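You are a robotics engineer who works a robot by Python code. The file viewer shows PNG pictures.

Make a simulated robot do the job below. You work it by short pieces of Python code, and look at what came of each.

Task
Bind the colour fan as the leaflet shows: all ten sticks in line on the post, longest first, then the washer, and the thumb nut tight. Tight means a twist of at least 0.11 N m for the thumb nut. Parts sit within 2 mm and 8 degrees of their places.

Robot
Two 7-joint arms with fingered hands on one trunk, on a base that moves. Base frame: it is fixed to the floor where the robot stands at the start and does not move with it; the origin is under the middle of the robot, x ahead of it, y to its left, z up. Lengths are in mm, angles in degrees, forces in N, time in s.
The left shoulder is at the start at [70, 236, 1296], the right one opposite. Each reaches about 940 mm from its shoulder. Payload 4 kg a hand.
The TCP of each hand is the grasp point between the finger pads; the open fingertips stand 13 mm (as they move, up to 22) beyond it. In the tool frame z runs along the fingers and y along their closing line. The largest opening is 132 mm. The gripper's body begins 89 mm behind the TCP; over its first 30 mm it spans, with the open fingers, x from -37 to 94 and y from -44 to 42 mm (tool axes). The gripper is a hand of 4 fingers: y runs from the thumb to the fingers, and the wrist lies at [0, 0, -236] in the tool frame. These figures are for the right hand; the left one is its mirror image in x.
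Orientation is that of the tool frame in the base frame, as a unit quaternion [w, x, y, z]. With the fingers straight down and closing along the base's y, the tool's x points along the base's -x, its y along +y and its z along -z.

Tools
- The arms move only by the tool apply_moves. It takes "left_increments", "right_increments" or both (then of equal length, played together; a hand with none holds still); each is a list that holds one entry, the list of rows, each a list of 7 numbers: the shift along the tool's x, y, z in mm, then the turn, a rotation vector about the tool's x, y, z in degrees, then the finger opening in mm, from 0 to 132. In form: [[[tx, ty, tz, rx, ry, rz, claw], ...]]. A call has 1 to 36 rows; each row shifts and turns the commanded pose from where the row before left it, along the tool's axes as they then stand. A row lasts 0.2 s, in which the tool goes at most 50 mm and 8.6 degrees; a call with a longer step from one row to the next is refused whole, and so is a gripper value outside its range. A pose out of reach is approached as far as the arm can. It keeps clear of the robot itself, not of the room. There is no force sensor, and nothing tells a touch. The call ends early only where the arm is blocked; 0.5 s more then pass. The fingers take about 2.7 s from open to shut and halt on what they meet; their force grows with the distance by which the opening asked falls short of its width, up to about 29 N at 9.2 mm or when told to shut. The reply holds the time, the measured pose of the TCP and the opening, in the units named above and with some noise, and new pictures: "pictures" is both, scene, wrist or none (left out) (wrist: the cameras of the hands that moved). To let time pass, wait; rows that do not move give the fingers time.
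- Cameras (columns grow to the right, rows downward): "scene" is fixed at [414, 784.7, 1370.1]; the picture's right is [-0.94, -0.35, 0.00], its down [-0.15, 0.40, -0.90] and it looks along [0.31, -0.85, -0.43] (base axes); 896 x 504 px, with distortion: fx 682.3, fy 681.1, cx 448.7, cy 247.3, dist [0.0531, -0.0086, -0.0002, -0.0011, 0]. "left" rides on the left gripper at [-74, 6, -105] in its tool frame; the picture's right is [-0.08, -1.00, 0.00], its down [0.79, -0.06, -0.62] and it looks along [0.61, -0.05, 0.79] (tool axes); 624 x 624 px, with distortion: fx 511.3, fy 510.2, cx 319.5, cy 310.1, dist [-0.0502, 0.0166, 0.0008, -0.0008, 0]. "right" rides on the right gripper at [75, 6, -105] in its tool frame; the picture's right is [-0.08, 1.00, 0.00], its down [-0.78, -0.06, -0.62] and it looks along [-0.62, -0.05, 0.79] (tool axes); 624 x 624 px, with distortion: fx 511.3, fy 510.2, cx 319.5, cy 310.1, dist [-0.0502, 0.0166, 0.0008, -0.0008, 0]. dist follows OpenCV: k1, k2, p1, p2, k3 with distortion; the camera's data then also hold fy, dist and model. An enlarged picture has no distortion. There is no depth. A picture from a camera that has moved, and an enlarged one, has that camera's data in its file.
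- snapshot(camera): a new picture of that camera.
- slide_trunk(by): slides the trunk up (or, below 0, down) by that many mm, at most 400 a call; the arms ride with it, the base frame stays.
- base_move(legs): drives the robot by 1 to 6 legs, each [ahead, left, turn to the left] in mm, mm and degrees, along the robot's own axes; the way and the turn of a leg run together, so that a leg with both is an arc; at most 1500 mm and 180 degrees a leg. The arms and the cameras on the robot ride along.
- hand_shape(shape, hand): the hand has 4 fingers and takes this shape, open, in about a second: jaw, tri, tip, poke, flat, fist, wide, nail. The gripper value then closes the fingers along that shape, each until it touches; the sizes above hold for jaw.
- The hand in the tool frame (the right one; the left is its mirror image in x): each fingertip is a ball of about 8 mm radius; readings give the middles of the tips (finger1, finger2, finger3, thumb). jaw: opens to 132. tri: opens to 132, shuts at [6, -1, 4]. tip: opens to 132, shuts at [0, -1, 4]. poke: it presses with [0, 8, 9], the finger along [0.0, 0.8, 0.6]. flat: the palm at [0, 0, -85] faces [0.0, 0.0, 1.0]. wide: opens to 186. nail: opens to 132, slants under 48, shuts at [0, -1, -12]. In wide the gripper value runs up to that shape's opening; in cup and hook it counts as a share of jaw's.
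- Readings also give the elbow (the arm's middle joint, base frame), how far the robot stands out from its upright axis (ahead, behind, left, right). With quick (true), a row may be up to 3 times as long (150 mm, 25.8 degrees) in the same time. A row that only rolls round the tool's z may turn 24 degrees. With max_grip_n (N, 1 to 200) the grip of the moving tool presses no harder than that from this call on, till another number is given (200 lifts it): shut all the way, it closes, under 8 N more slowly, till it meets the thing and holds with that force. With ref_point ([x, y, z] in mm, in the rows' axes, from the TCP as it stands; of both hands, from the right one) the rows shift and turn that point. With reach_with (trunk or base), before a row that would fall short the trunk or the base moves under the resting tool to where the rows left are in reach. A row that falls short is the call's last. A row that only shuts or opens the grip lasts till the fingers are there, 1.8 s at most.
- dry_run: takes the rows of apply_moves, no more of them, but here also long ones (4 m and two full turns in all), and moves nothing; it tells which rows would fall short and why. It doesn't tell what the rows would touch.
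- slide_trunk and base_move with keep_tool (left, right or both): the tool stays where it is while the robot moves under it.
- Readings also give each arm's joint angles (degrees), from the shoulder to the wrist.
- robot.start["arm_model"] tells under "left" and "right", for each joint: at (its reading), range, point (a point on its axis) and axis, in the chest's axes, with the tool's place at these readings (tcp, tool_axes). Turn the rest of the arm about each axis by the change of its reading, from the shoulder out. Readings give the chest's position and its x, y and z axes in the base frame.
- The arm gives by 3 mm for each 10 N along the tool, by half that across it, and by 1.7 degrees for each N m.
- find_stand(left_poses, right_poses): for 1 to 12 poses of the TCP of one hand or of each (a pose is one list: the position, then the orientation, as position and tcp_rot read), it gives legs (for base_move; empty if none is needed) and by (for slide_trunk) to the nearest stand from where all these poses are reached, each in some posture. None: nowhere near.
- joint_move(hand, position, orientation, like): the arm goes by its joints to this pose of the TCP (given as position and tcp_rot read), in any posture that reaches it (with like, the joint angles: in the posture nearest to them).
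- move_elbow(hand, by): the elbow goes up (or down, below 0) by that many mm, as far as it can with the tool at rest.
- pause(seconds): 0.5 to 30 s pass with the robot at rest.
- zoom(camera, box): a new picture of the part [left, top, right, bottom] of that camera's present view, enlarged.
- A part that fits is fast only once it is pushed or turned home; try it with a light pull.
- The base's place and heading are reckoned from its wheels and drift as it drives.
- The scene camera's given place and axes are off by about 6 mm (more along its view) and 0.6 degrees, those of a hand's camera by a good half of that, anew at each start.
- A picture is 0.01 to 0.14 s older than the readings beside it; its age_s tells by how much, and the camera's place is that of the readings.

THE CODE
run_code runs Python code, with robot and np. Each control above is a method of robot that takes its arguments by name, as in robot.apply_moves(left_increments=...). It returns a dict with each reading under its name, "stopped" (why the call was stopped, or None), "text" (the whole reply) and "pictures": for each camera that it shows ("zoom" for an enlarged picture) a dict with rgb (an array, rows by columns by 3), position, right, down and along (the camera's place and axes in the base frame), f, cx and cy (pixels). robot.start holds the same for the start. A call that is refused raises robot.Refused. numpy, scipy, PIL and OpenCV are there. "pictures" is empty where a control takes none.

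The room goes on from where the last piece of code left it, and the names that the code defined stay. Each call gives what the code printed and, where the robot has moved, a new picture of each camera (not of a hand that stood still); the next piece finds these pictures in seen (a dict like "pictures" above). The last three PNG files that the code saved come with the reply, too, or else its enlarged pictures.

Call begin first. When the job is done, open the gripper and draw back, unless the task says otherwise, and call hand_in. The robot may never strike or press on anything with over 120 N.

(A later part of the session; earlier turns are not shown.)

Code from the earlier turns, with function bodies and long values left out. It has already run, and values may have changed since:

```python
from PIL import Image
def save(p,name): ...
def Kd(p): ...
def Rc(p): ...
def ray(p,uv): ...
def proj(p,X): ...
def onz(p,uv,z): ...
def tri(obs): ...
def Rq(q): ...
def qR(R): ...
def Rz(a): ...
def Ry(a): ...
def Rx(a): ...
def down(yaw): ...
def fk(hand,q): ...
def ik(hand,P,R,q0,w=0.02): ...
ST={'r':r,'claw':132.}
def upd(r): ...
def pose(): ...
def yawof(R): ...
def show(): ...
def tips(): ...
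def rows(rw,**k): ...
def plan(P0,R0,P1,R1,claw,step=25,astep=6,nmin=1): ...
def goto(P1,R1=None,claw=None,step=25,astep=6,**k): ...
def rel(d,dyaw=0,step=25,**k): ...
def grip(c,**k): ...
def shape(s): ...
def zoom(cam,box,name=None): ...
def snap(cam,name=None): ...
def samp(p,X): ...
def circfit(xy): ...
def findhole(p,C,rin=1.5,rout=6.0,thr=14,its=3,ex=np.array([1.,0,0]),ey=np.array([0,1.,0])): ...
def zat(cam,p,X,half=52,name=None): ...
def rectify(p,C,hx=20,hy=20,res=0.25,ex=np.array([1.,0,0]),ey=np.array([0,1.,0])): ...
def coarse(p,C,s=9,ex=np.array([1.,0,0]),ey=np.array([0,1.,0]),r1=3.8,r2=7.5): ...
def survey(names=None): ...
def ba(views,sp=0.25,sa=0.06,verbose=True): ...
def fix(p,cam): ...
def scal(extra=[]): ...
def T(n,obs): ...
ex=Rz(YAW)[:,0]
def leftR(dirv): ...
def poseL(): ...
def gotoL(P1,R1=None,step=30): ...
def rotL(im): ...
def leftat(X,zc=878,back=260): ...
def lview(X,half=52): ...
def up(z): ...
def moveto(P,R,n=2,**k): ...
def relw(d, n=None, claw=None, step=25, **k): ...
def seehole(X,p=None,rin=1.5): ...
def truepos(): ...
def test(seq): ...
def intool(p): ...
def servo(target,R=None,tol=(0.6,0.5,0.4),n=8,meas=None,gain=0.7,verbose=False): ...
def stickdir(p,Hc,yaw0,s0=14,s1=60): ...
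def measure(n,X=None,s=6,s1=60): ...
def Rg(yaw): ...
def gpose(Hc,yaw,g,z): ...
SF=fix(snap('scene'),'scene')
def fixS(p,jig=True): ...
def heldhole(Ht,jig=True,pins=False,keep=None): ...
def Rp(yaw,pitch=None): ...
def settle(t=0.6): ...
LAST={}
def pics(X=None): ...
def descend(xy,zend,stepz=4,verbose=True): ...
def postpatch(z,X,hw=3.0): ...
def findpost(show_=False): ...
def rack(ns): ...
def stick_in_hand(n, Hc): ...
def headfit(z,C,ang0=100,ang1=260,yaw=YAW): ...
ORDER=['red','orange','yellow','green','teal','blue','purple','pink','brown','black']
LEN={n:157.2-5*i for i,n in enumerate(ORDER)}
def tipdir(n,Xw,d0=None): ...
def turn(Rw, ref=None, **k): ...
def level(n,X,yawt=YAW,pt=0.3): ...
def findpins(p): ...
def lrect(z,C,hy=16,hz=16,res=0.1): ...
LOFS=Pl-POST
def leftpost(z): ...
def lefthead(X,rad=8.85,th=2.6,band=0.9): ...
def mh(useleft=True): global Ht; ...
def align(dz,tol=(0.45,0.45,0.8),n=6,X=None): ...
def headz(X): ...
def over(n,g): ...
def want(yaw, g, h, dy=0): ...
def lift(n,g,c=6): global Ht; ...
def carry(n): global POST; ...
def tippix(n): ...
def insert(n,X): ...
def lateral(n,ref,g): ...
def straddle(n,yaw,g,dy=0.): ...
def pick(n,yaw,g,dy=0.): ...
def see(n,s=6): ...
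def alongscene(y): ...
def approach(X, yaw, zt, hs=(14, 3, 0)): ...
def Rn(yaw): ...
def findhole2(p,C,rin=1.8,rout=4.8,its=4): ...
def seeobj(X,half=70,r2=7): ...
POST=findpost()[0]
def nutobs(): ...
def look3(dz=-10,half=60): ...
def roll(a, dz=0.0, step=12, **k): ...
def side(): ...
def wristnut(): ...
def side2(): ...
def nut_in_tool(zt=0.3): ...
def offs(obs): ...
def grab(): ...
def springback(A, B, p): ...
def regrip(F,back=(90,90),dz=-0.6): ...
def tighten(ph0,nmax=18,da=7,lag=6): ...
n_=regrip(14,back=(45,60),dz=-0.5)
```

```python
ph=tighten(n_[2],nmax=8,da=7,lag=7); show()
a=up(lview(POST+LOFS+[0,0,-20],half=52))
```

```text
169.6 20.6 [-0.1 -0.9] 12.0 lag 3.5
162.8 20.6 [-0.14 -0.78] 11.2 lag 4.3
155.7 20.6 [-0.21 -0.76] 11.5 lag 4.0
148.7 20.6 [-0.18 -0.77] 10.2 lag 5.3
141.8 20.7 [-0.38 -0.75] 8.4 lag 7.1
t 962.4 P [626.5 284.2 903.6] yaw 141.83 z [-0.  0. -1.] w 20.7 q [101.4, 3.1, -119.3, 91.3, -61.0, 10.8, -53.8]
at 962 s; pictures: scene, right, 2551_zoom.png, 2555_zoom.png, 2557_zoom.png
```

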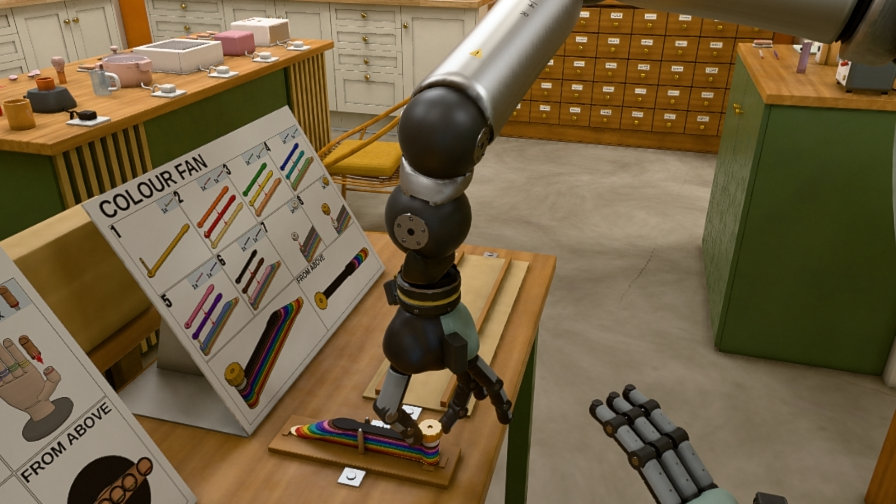

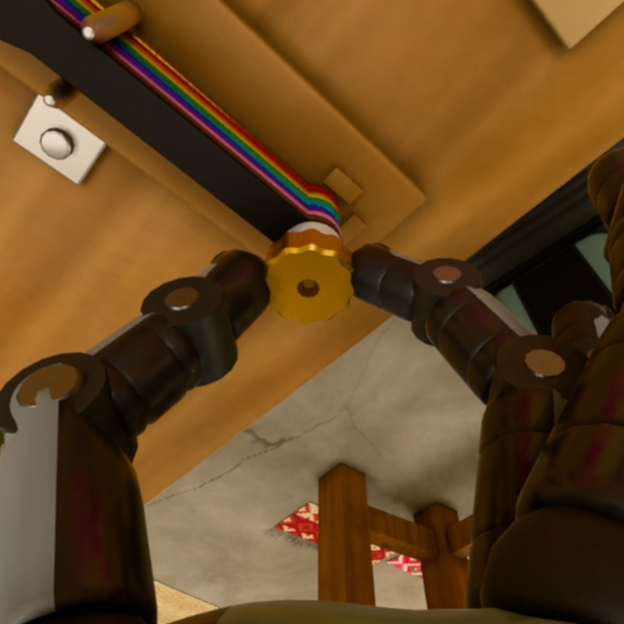

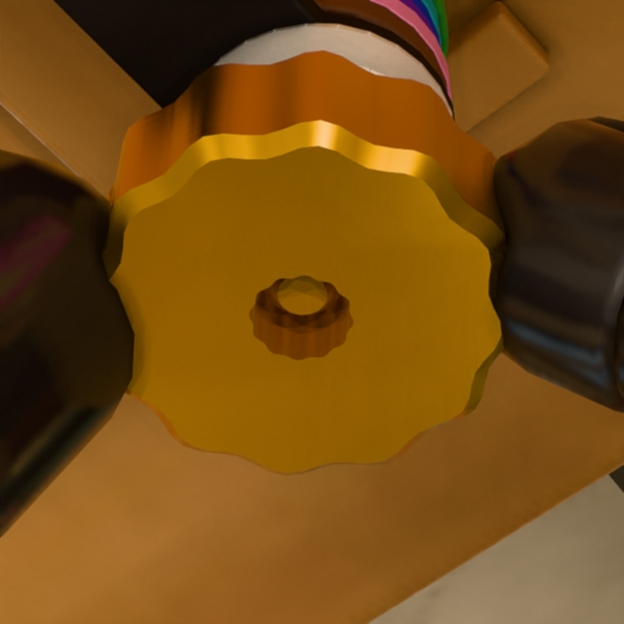

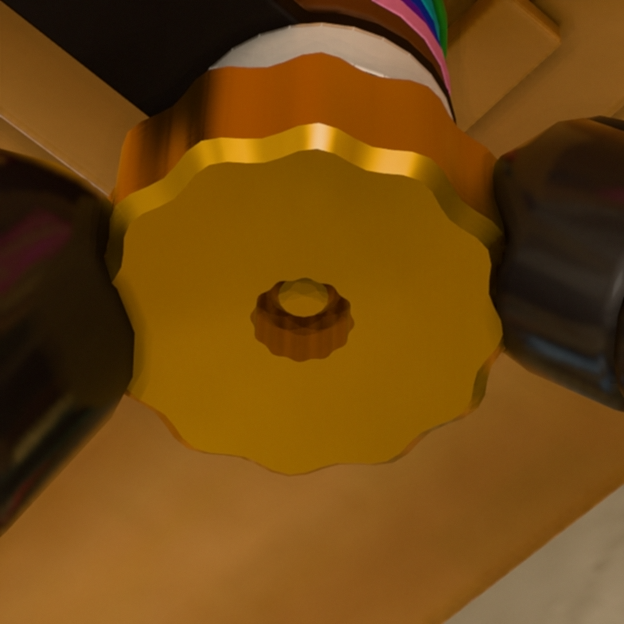

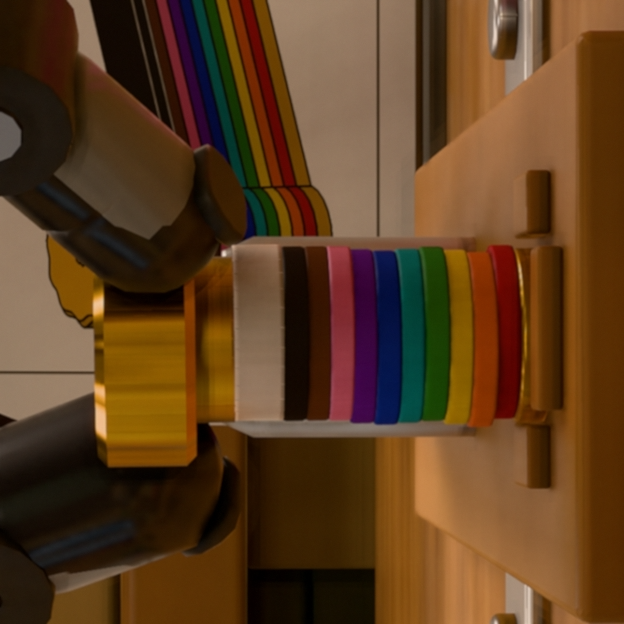

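```python
ph=tighten(ph,nmax=6,da=6,lag=6); show(); print(tips().tolist())
a=up(lview(POST+LOFS+[0,0,-20],half=52))
```

```text
135.7 20.6 [-0.54 -0.67] 8.1 lag 0.3
129.9 19.6 [-0.24 -0.33] 7.4 lag 1.0
123.9 19.5 [-0.28 -0.24] 7.0 lag 1.4
118.0 19.5 [-0.18 -0.37] 6.9 lag 1.5
112.0 19.5 [-0.27 -0.29] 6.0 lag 2.4
106.0 19.6 [-0.39 -0.15] 4.5 lag 3.9
t 969.7 P [627.7 284.1 902.7] yaw 106.01 z [ 0. -0. -1.] w 19.6 q [97.3, 4.7, -114.1, 89.9, -66.6, 7.2, -20.8]
[[23.0, 77.4, 2.7], [0.0, 17.3, 6.5], [-22.5, 78.4, 4.0], [-0.6, -19.1, 2.5]]
at 970 s; pictures: scene, right, 2578_zoom.png, 2582_zoom.png, 2584_zoom.png
```

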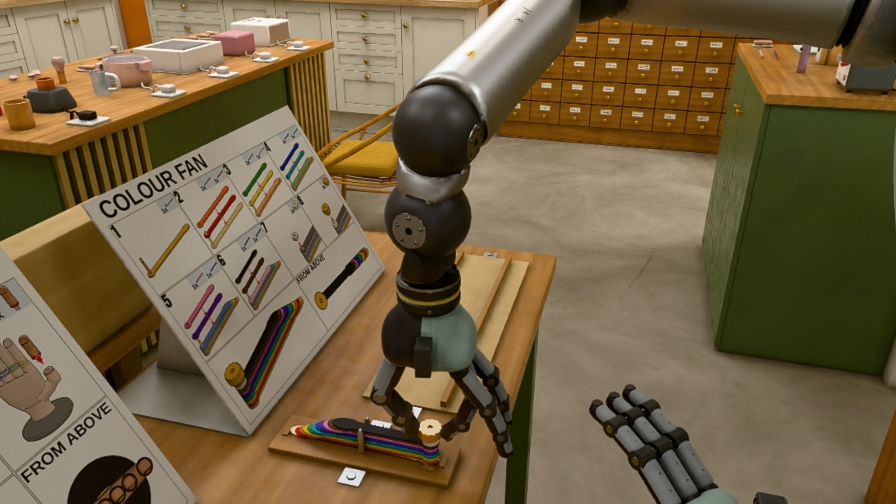

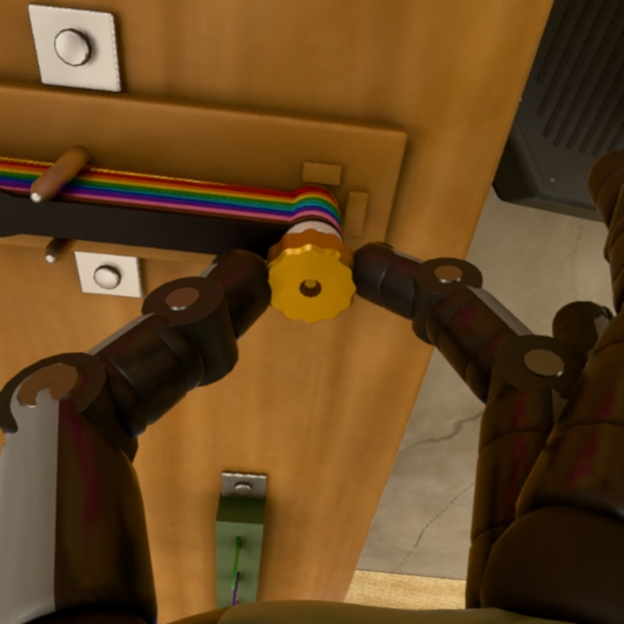

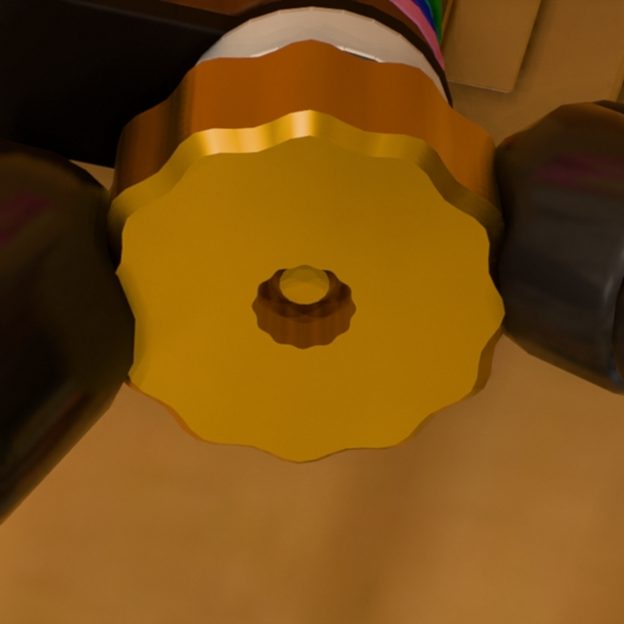

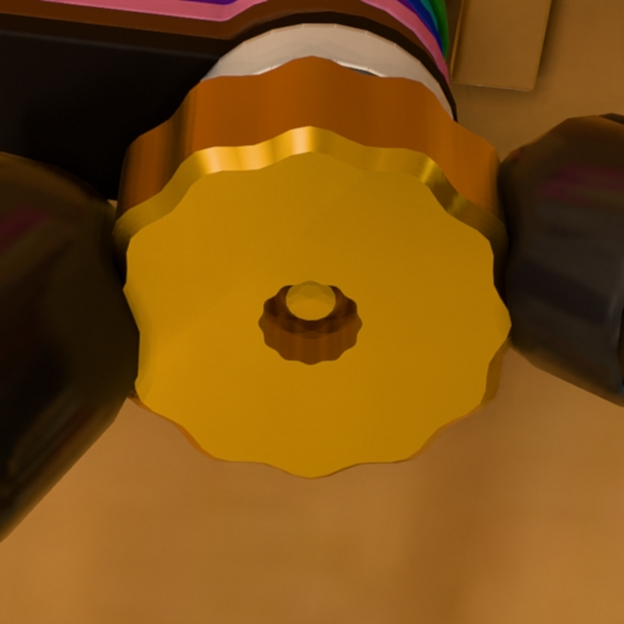

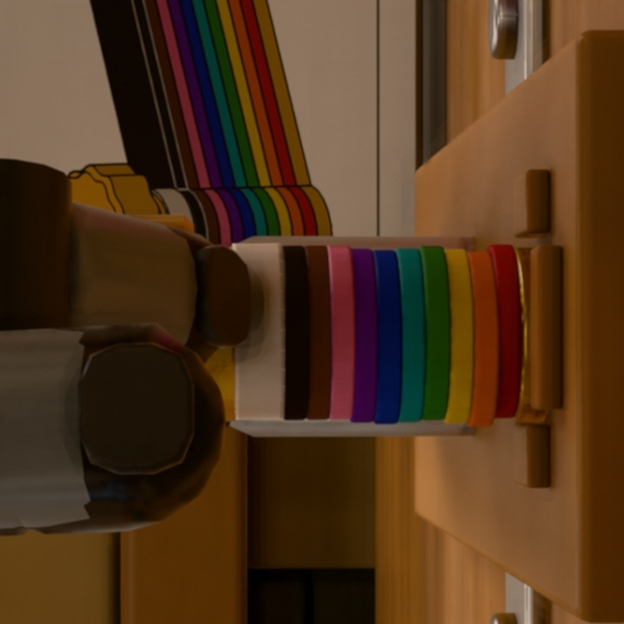

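```python
import glob,os
from PIL import Image
fs=sorted(glob.glob('pics/*zoom.png'),key=lambda s:int(os.path.basename(s).split('_')[0]))
sel=[]
for f_ in fs[-260:]:
    im_=np.array(Image.open(f_).convert('RGB')).astype(float)
    if im_.shape[:2]!=(624,624): continue
    row=im_[300:370].mean(0)
    red=(row[:,0]>1.9*row[:,1])&(row[:,0]>80)&(row[:,1]<45)
    blue=(row[:,2]>2*row[:,0])&(row[:,2]>50)
    if blue.sum()>8 and red.sum()>5: sel.append(f_)
print(len(sel),[os.path.basename(s)[:-9] for s in sel])
```

```text
34 ['1710', '1720', '1729', '1739', '1743', '1802', '1810', '1818', '1830', '1938', '1942', '1956', '1964', '1978', '1986', '1992', '2013', '2048', '2054', '2066', '2078', '2104', '2110', '2119', '2143', '2161', '2179', '2236', '2348', '2389', '2398', '2509', '2557', '2584']
at 970 s; pictures: none, as the robot has not moved
```

```python
st=[]
for f_ in sel[-22:]:
    im_=np.array(Image.open(f_).convert('RGB'))
    st.append(im_[375:410])
A=np.vstack(st); Image.fromarray(A).resize((1248,A.shape[0]*2)).save('cmp.png')
```

```text
at 970 s; pictures: cmp.png
```

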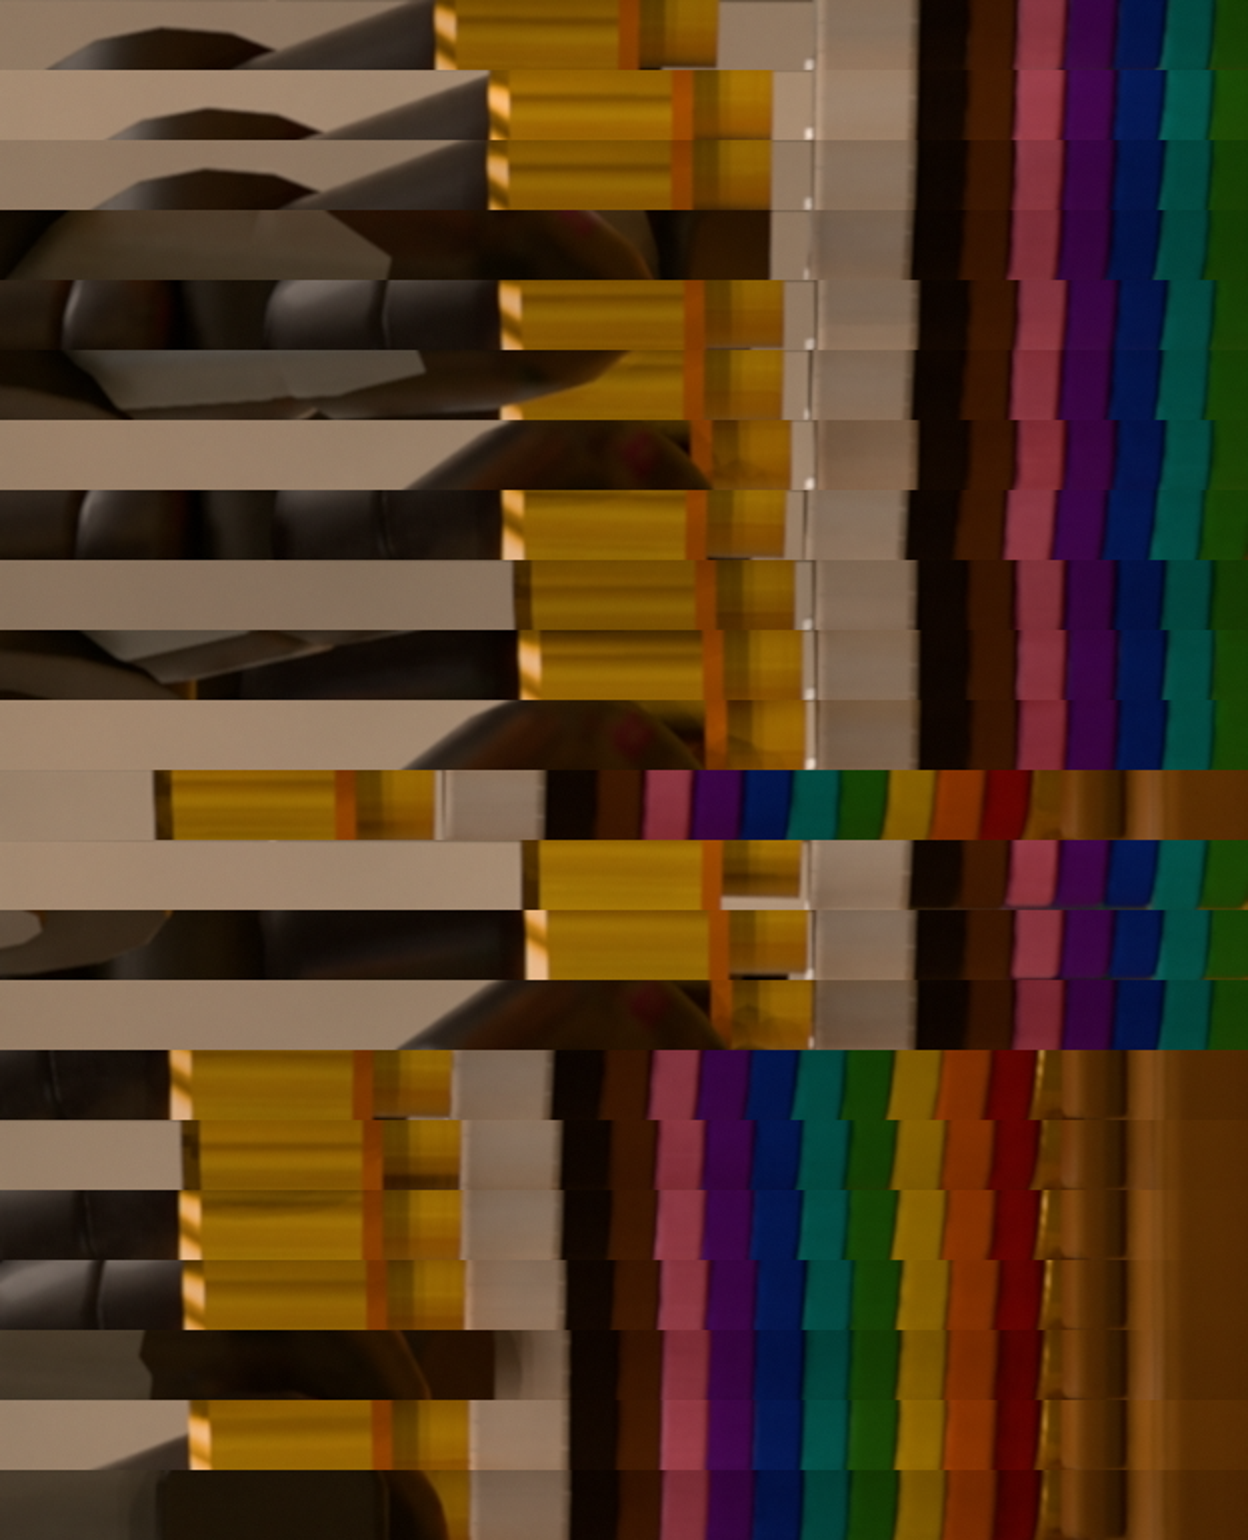

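```python
ph=tighten(ph,nmax=5,da=6,lag=7); show(); print(tips().tolist())
a=up(lview(POST+LOFS+[0,0,-20],half=52))
```

```text
99.5 19.6 [ 2.85 -0.05] 28.4 lag 6.1
93.6 19.6 [ 4.07 -0.24] 22.1 lag 12.4
t 972.4 P [627.4 283.9 903. ] yaw 93.65 z [-0. -0. -1.] w 19.6 q [95.9, 5.3, -112.0, 89.6, -68.6, 6.0, -9.4]
[[23.0, 77.4, 2.7], [0.2, 16.8, 5.0], [-22.5, 78.4, 4.0], [-0.6, -19.1, 2.5]]
at 972 s; pictures: scene, right, 2589_zoom.png, 2593_zoom.png, 2595_zoom.png
```

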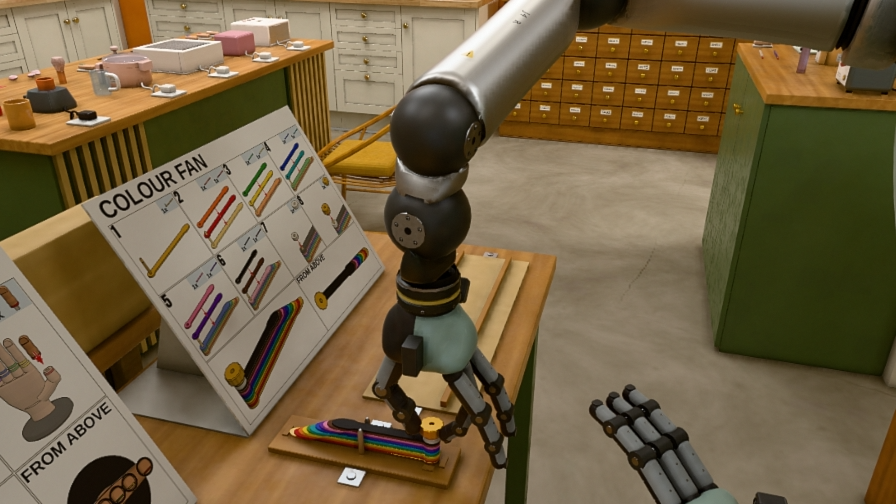

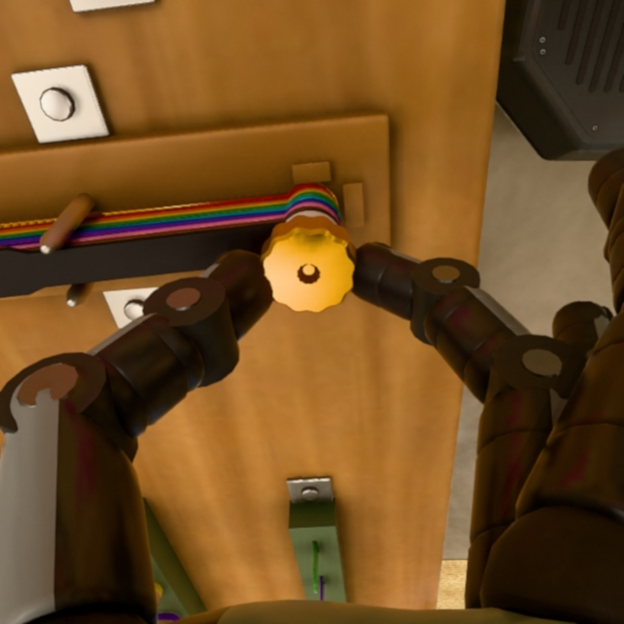

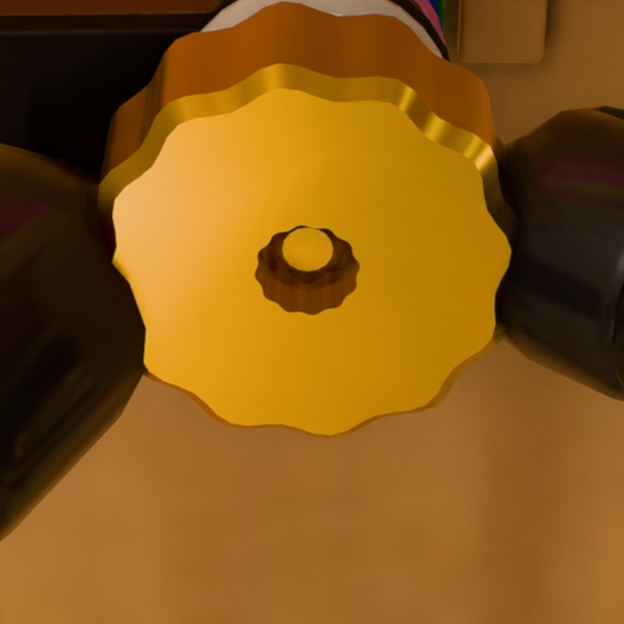

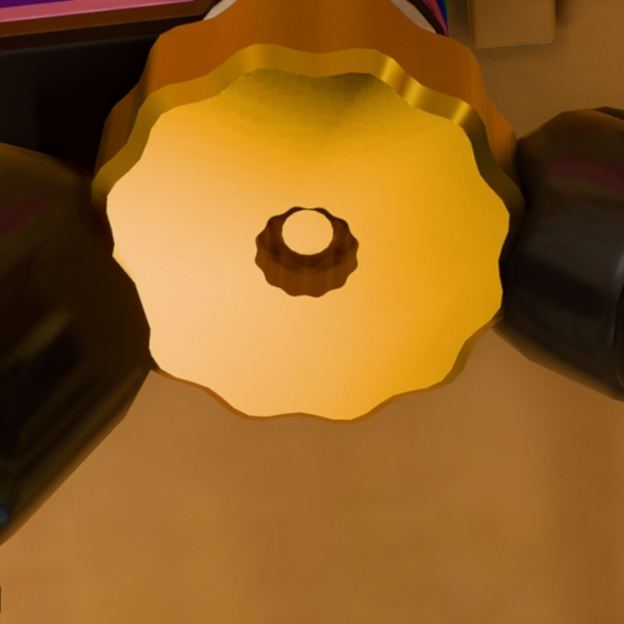

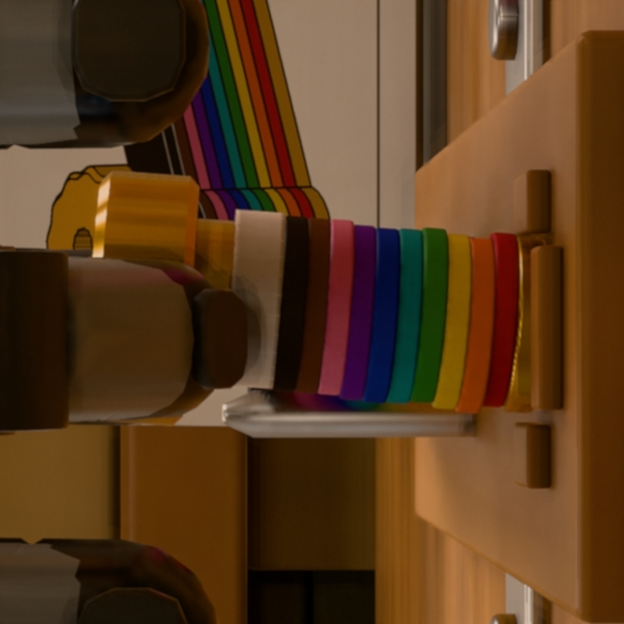

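```python
rows([[-1.2,0,0,0,0,0,0]]*2); settle(0.4)
grip(0,max_grip_n=3); settle(0.5)
grip(30); grip(37,max_grip_n=200); grip(37); settle(1); show()
a=up(lview(POST+LOFS+[0,0,-20],half=52))
print(nut_in_tool())
```

```text
Traceback (most recent call last):
  File "code108", line 1, in <module>
    rows([[-1.2,0,0,0,0,0,0]]*2); settle(0.4)
                                  ~~~~~~^^^^^
  File "code35", line 1, in settle
    def settle(t=0.6): upd(robot.pause(seconds=t))
                           ~~~~~~~~~~~^^^^^^^^^^^
Refused: 0.4 is not a number from 0.5 to 30
at 973 s; pictures: scene
```

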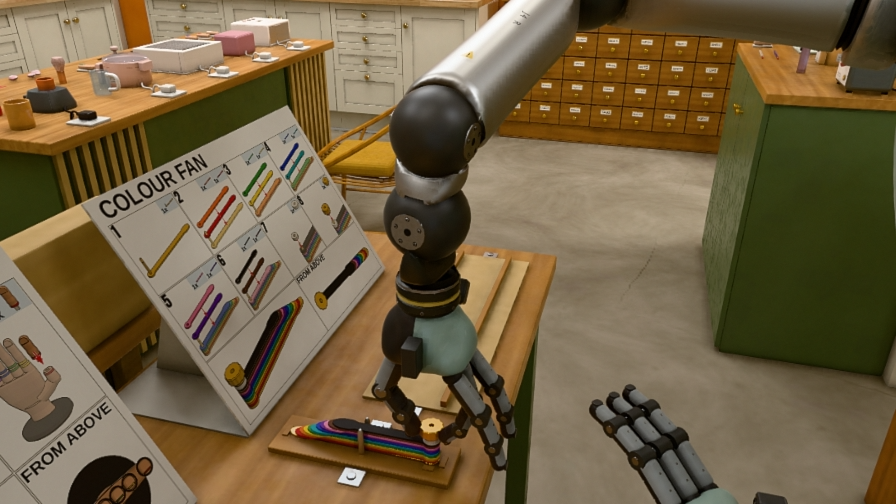

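```python
grip(0,max_grip_n=3); settle(0.5)
grip(30); grip(40,max_grip_n=200); grip(40); settle(1); show()
a=up(lview(POST+LOFS+[0,0,-20],half=52))
print(nut_in_tool())
```

```text
t 978.1 P [625.  285.2 904.7] yaw 93.65 z [-0. -0. -1.] w 40.0 q [95.8, 4.9, -111.9, 89.4, -68.7, 6.0, -9.1]
(array([ 3.  , -0.11]), np.float64(11.55), np.float64(23.5), np.float64(0.29))
at 978 s; pictures: scene, right, 2606_zoom.png, 2608_zoom.png
```

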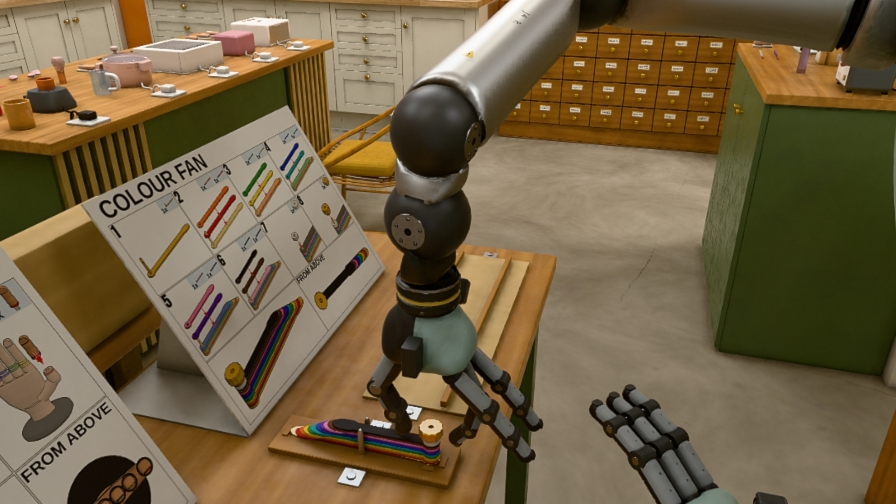

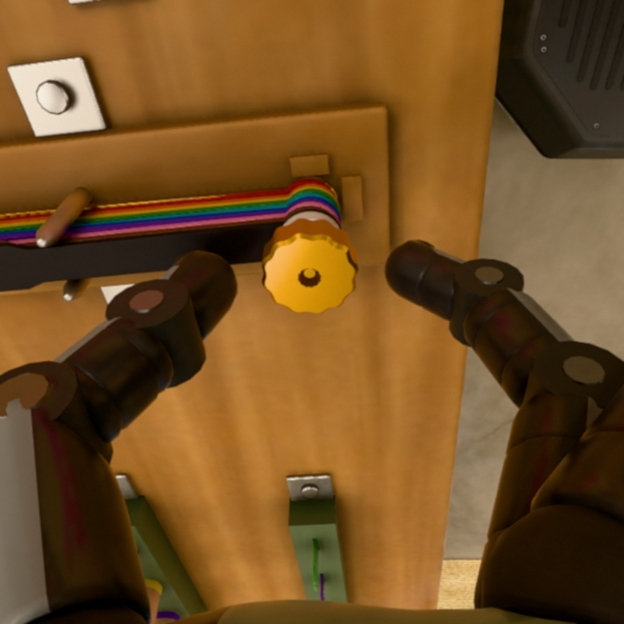

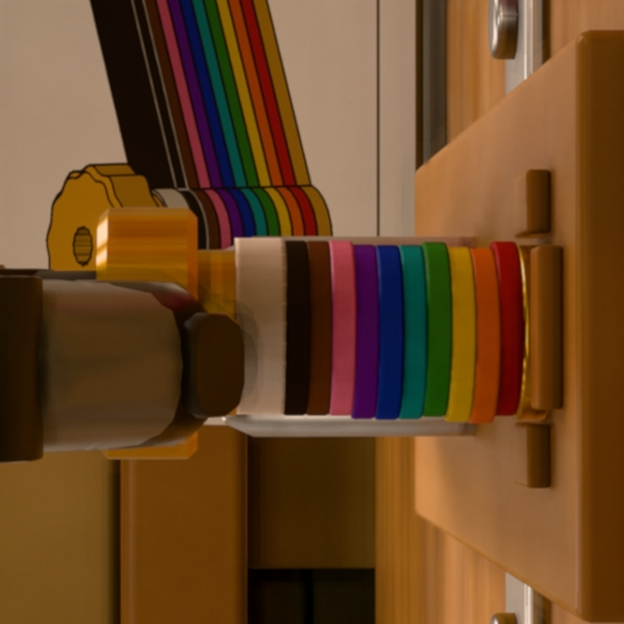

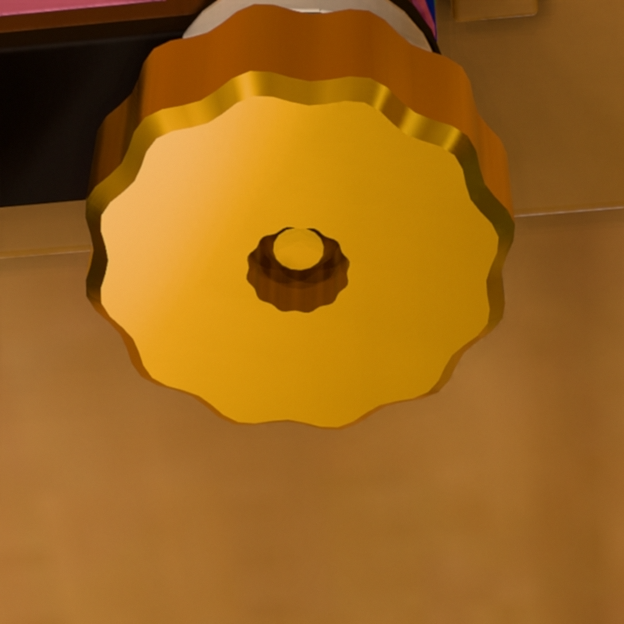

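```python
relw([0,0,25],step=8); relw([0,0,65],step=20); settle(0.6); show()
Image.fromarray(up(lview(POST+LOFS+[0,0,-20],half=52))).save('a.png')
z=zat('scene',SF,POST+[70,5,-25],half=100,name='b.png')
```

```text
t 981.1 P [624.8 285.8 993.7] yaw 93.65 z [-0. -0. -1.] w 40.0 q [107.4, 6.2, -109.4, 94.3, -71.3, 15.9, -5.8]
at 981 s; pictures: scene, right, a.png, b.png
```

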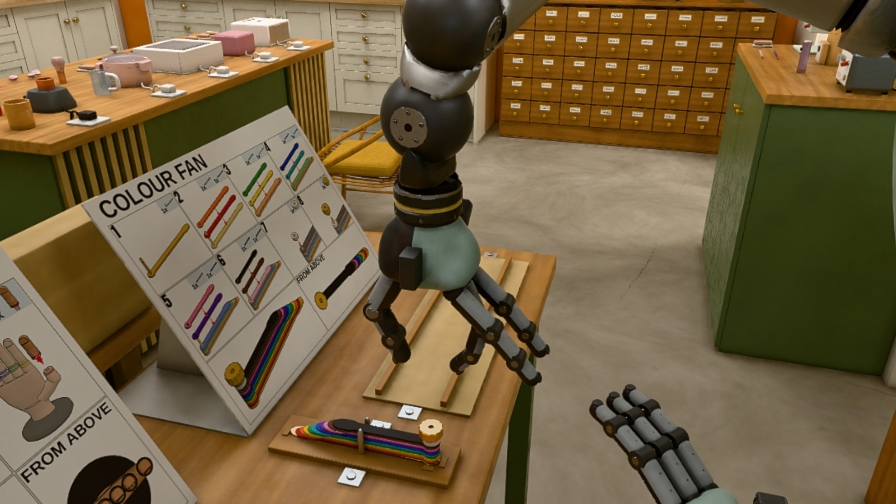

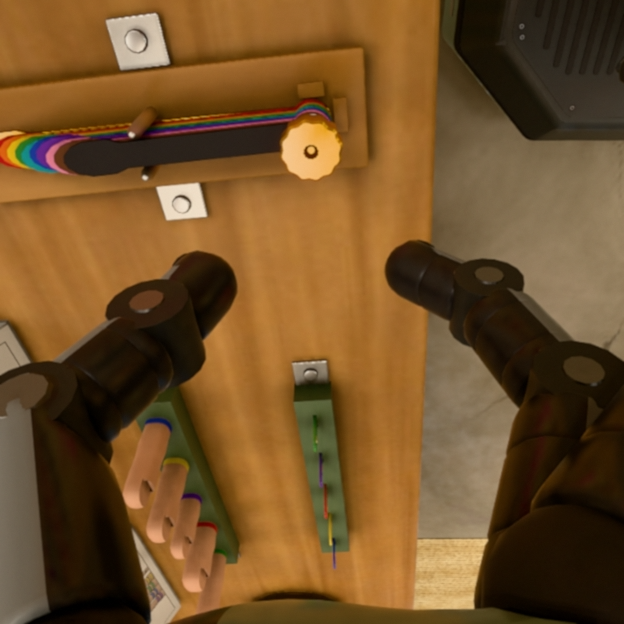

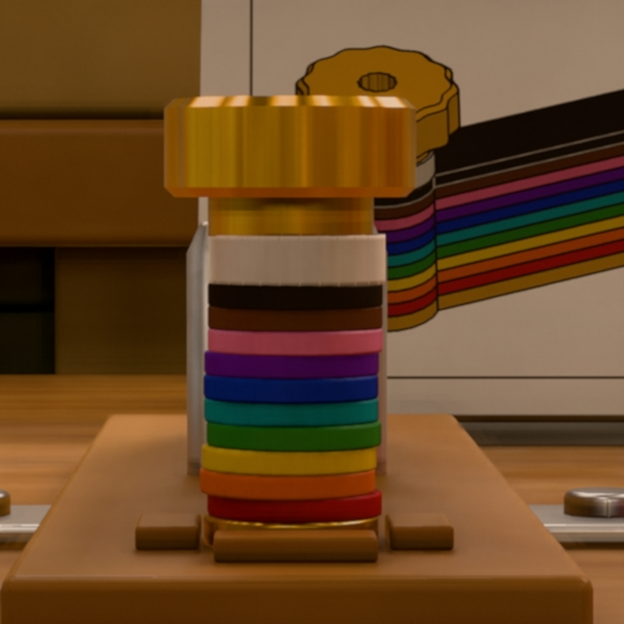

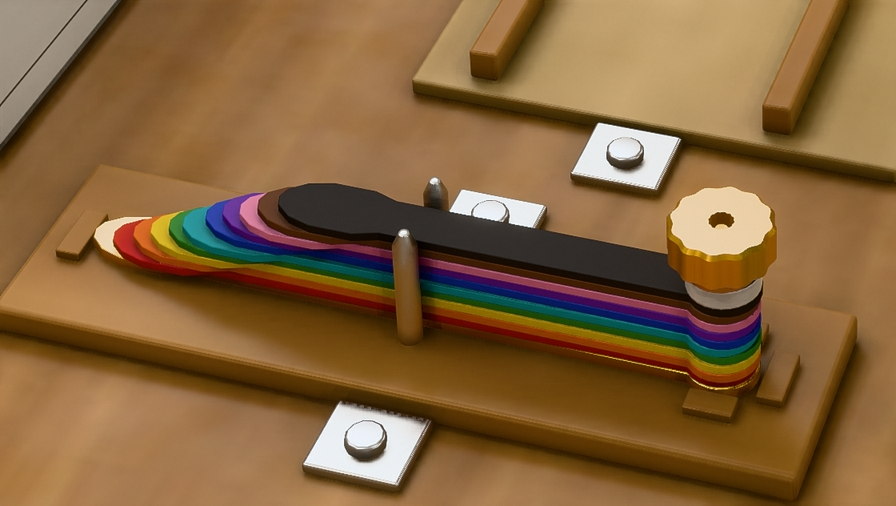

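```python
relw([55,-25,10],step=20); settle(0.6); show()
Rr=snap('right')
print(LEN, ORDER)
Rf=fix(Rr,'right')
zt=fix(zat('right',Rf,POST+ex*125+[0,0,-22],half=100,name='a.png'),'right')
zh=fix(zat('right',Rf,POST+ex*70+[0,0,-22],half=230,name='b.png'),'right')
print(zt['position'])
```

```text
t 983.0 P [ 681.8  259.9 1004.6] yaw 93.65 z [-0. -0. -1.] w 40.0 q [108.4, 6.6, -113.2, 84.5, -70.8, 20.1, -15.9]
{'red': 157.2, 'orange': 152.2, 'yellow': 147.2, 'green': 142.2, 'teal': 137.2, 'blue': 132.2, 'purple': 127.19999999999999, 'pink': 122.19999999999999, 'brown': 117.19999999999999, 'black': 112.19999999999999} ['red', 'orange', 'yellow', 'green', 'teal', 'blue', 'purple', 'pink', 'brown', 'black']
[ 676.98  183.37 1113.86]
at 983 s; pictures: scene, right, a.png, b.png
```

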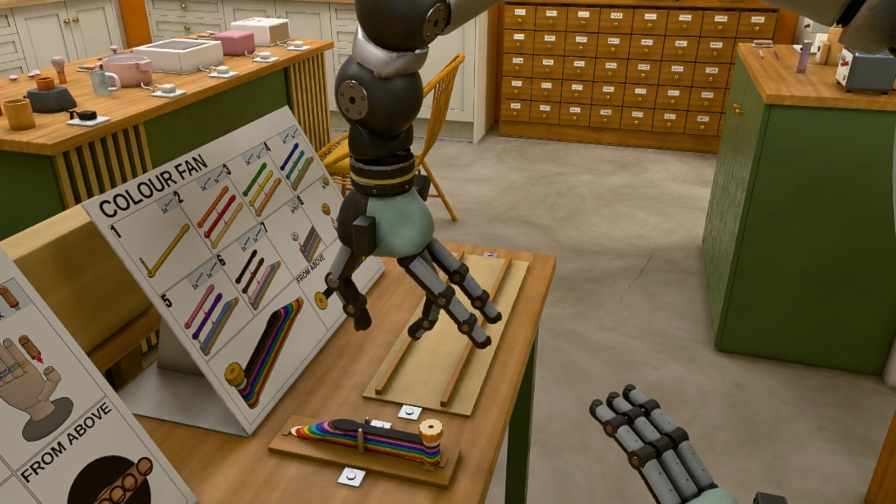

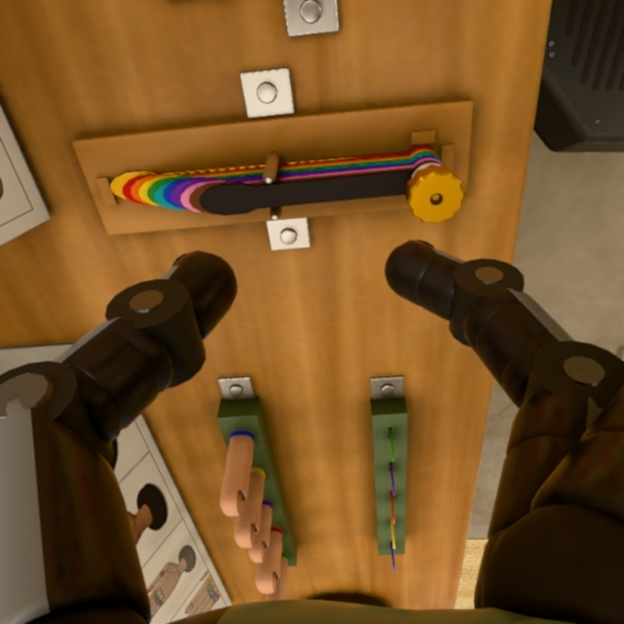

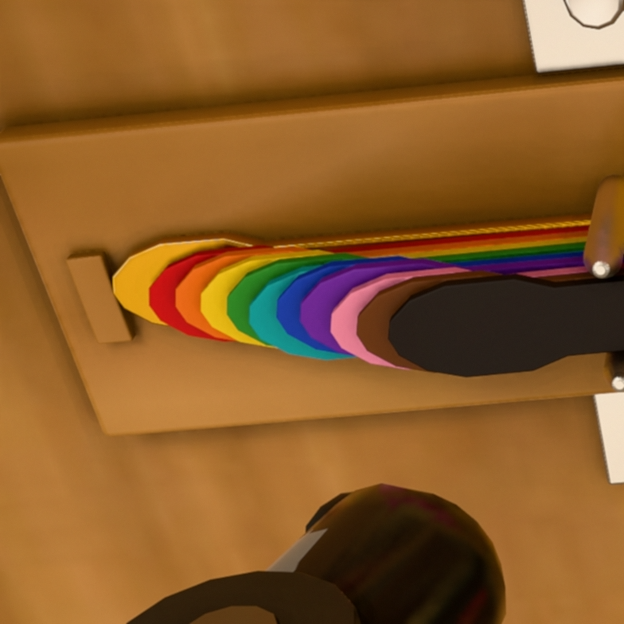

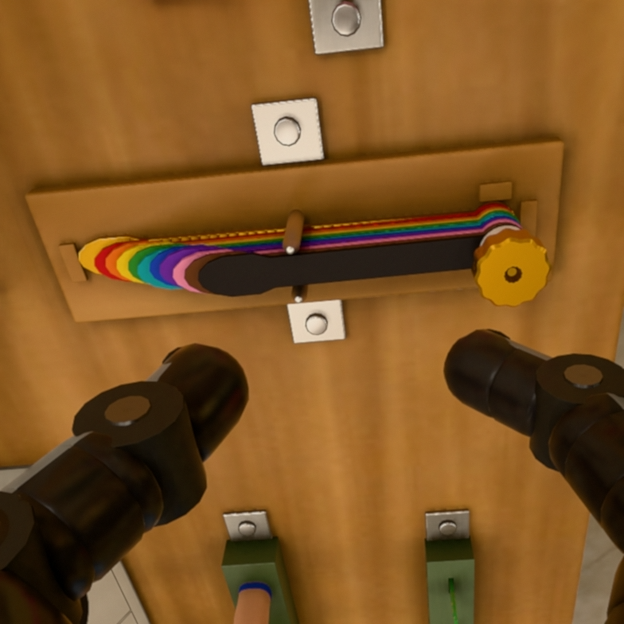

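```python
relw([-40,-30,50],step=25); relw([-110,-170,20],step=30); grip(110); settle(3); show()
print(poseL()[0], ST['r']['left_gripper_width'])
Image.fromarray(up(lview(POST+LOFS+[0,0,-20],half=52))).save('a.png')
z=zat('scene',SF,POST+[70,5,-25],half=100,name='b.png')
z=zoom('scene',[80,100,420,440*0+291],'c.png')
```

```text
t 991.3 P [ 530.2   60.7 1072.1] yaw 93.65 z [-0. -0. -1.] w 110.3 q [129.9, 45.2, -118.0, 132.7, -72.9, 21.1, -9.7]
[448.7 266.4 893.7] 131.9
at 991 s; pictures: scene, right, a.png, b.png, c.png
```

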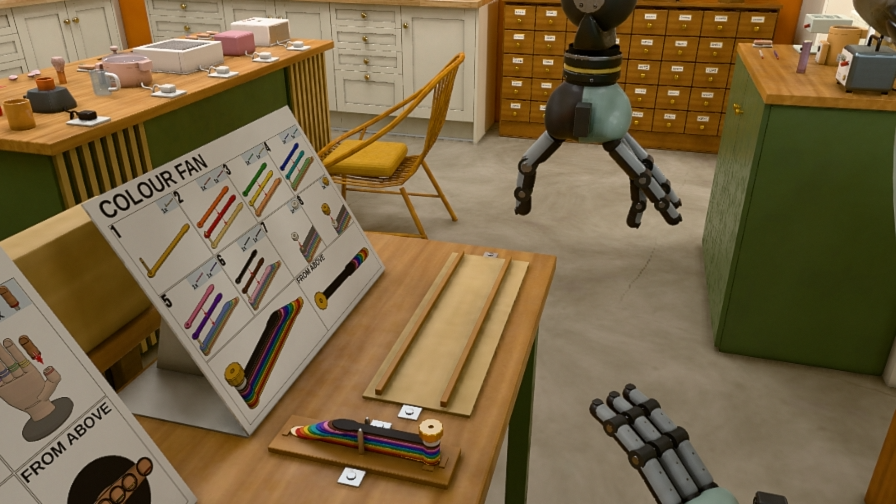

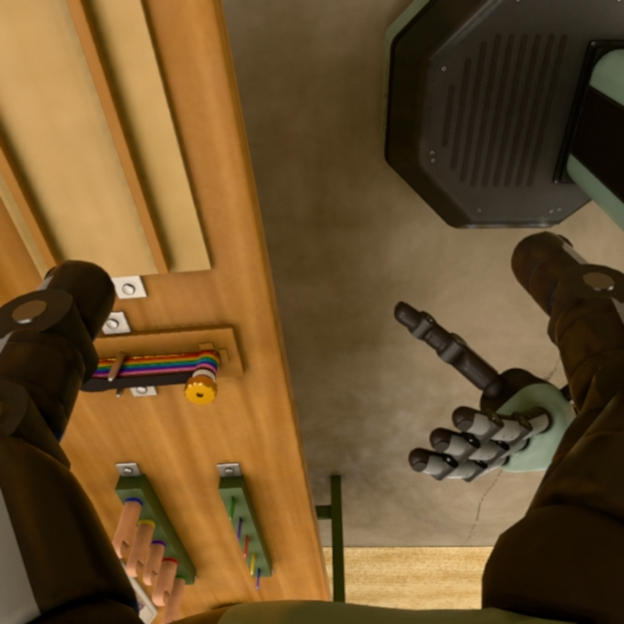

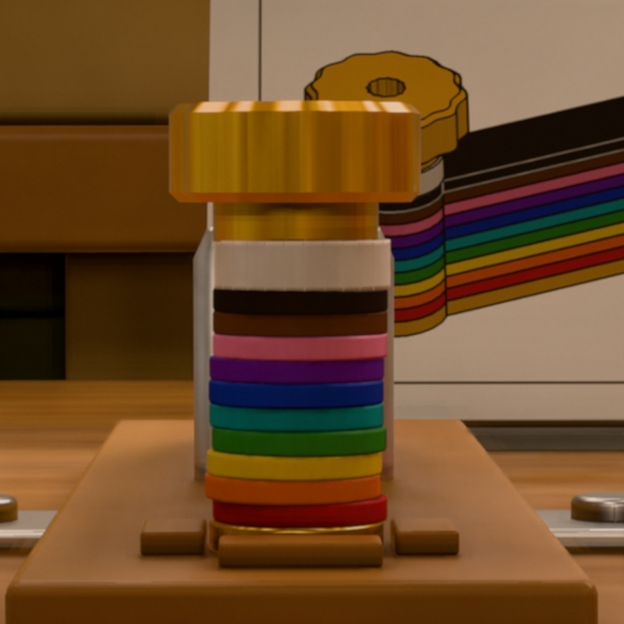

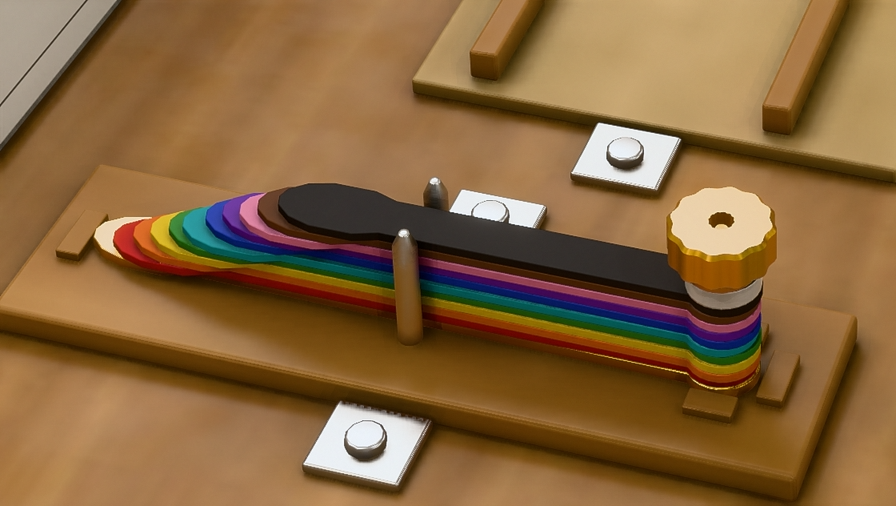

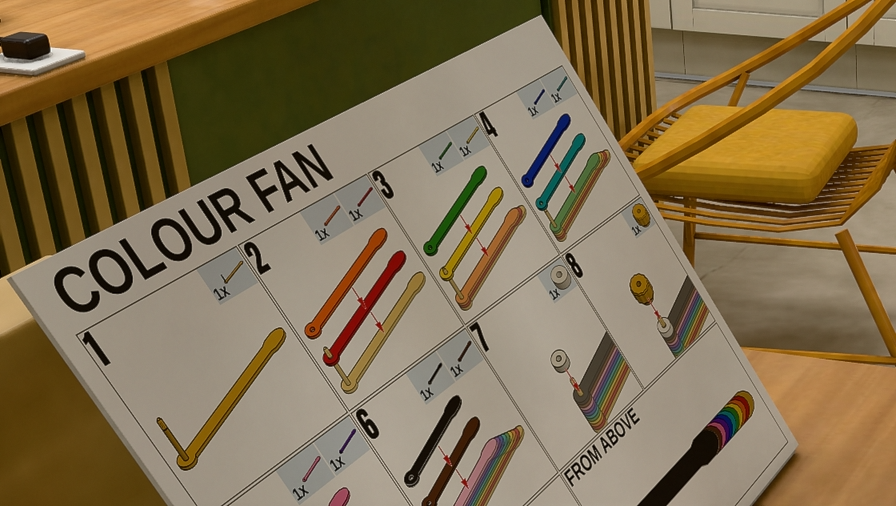

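Request:
hand_in()

```text
Handed in.
```

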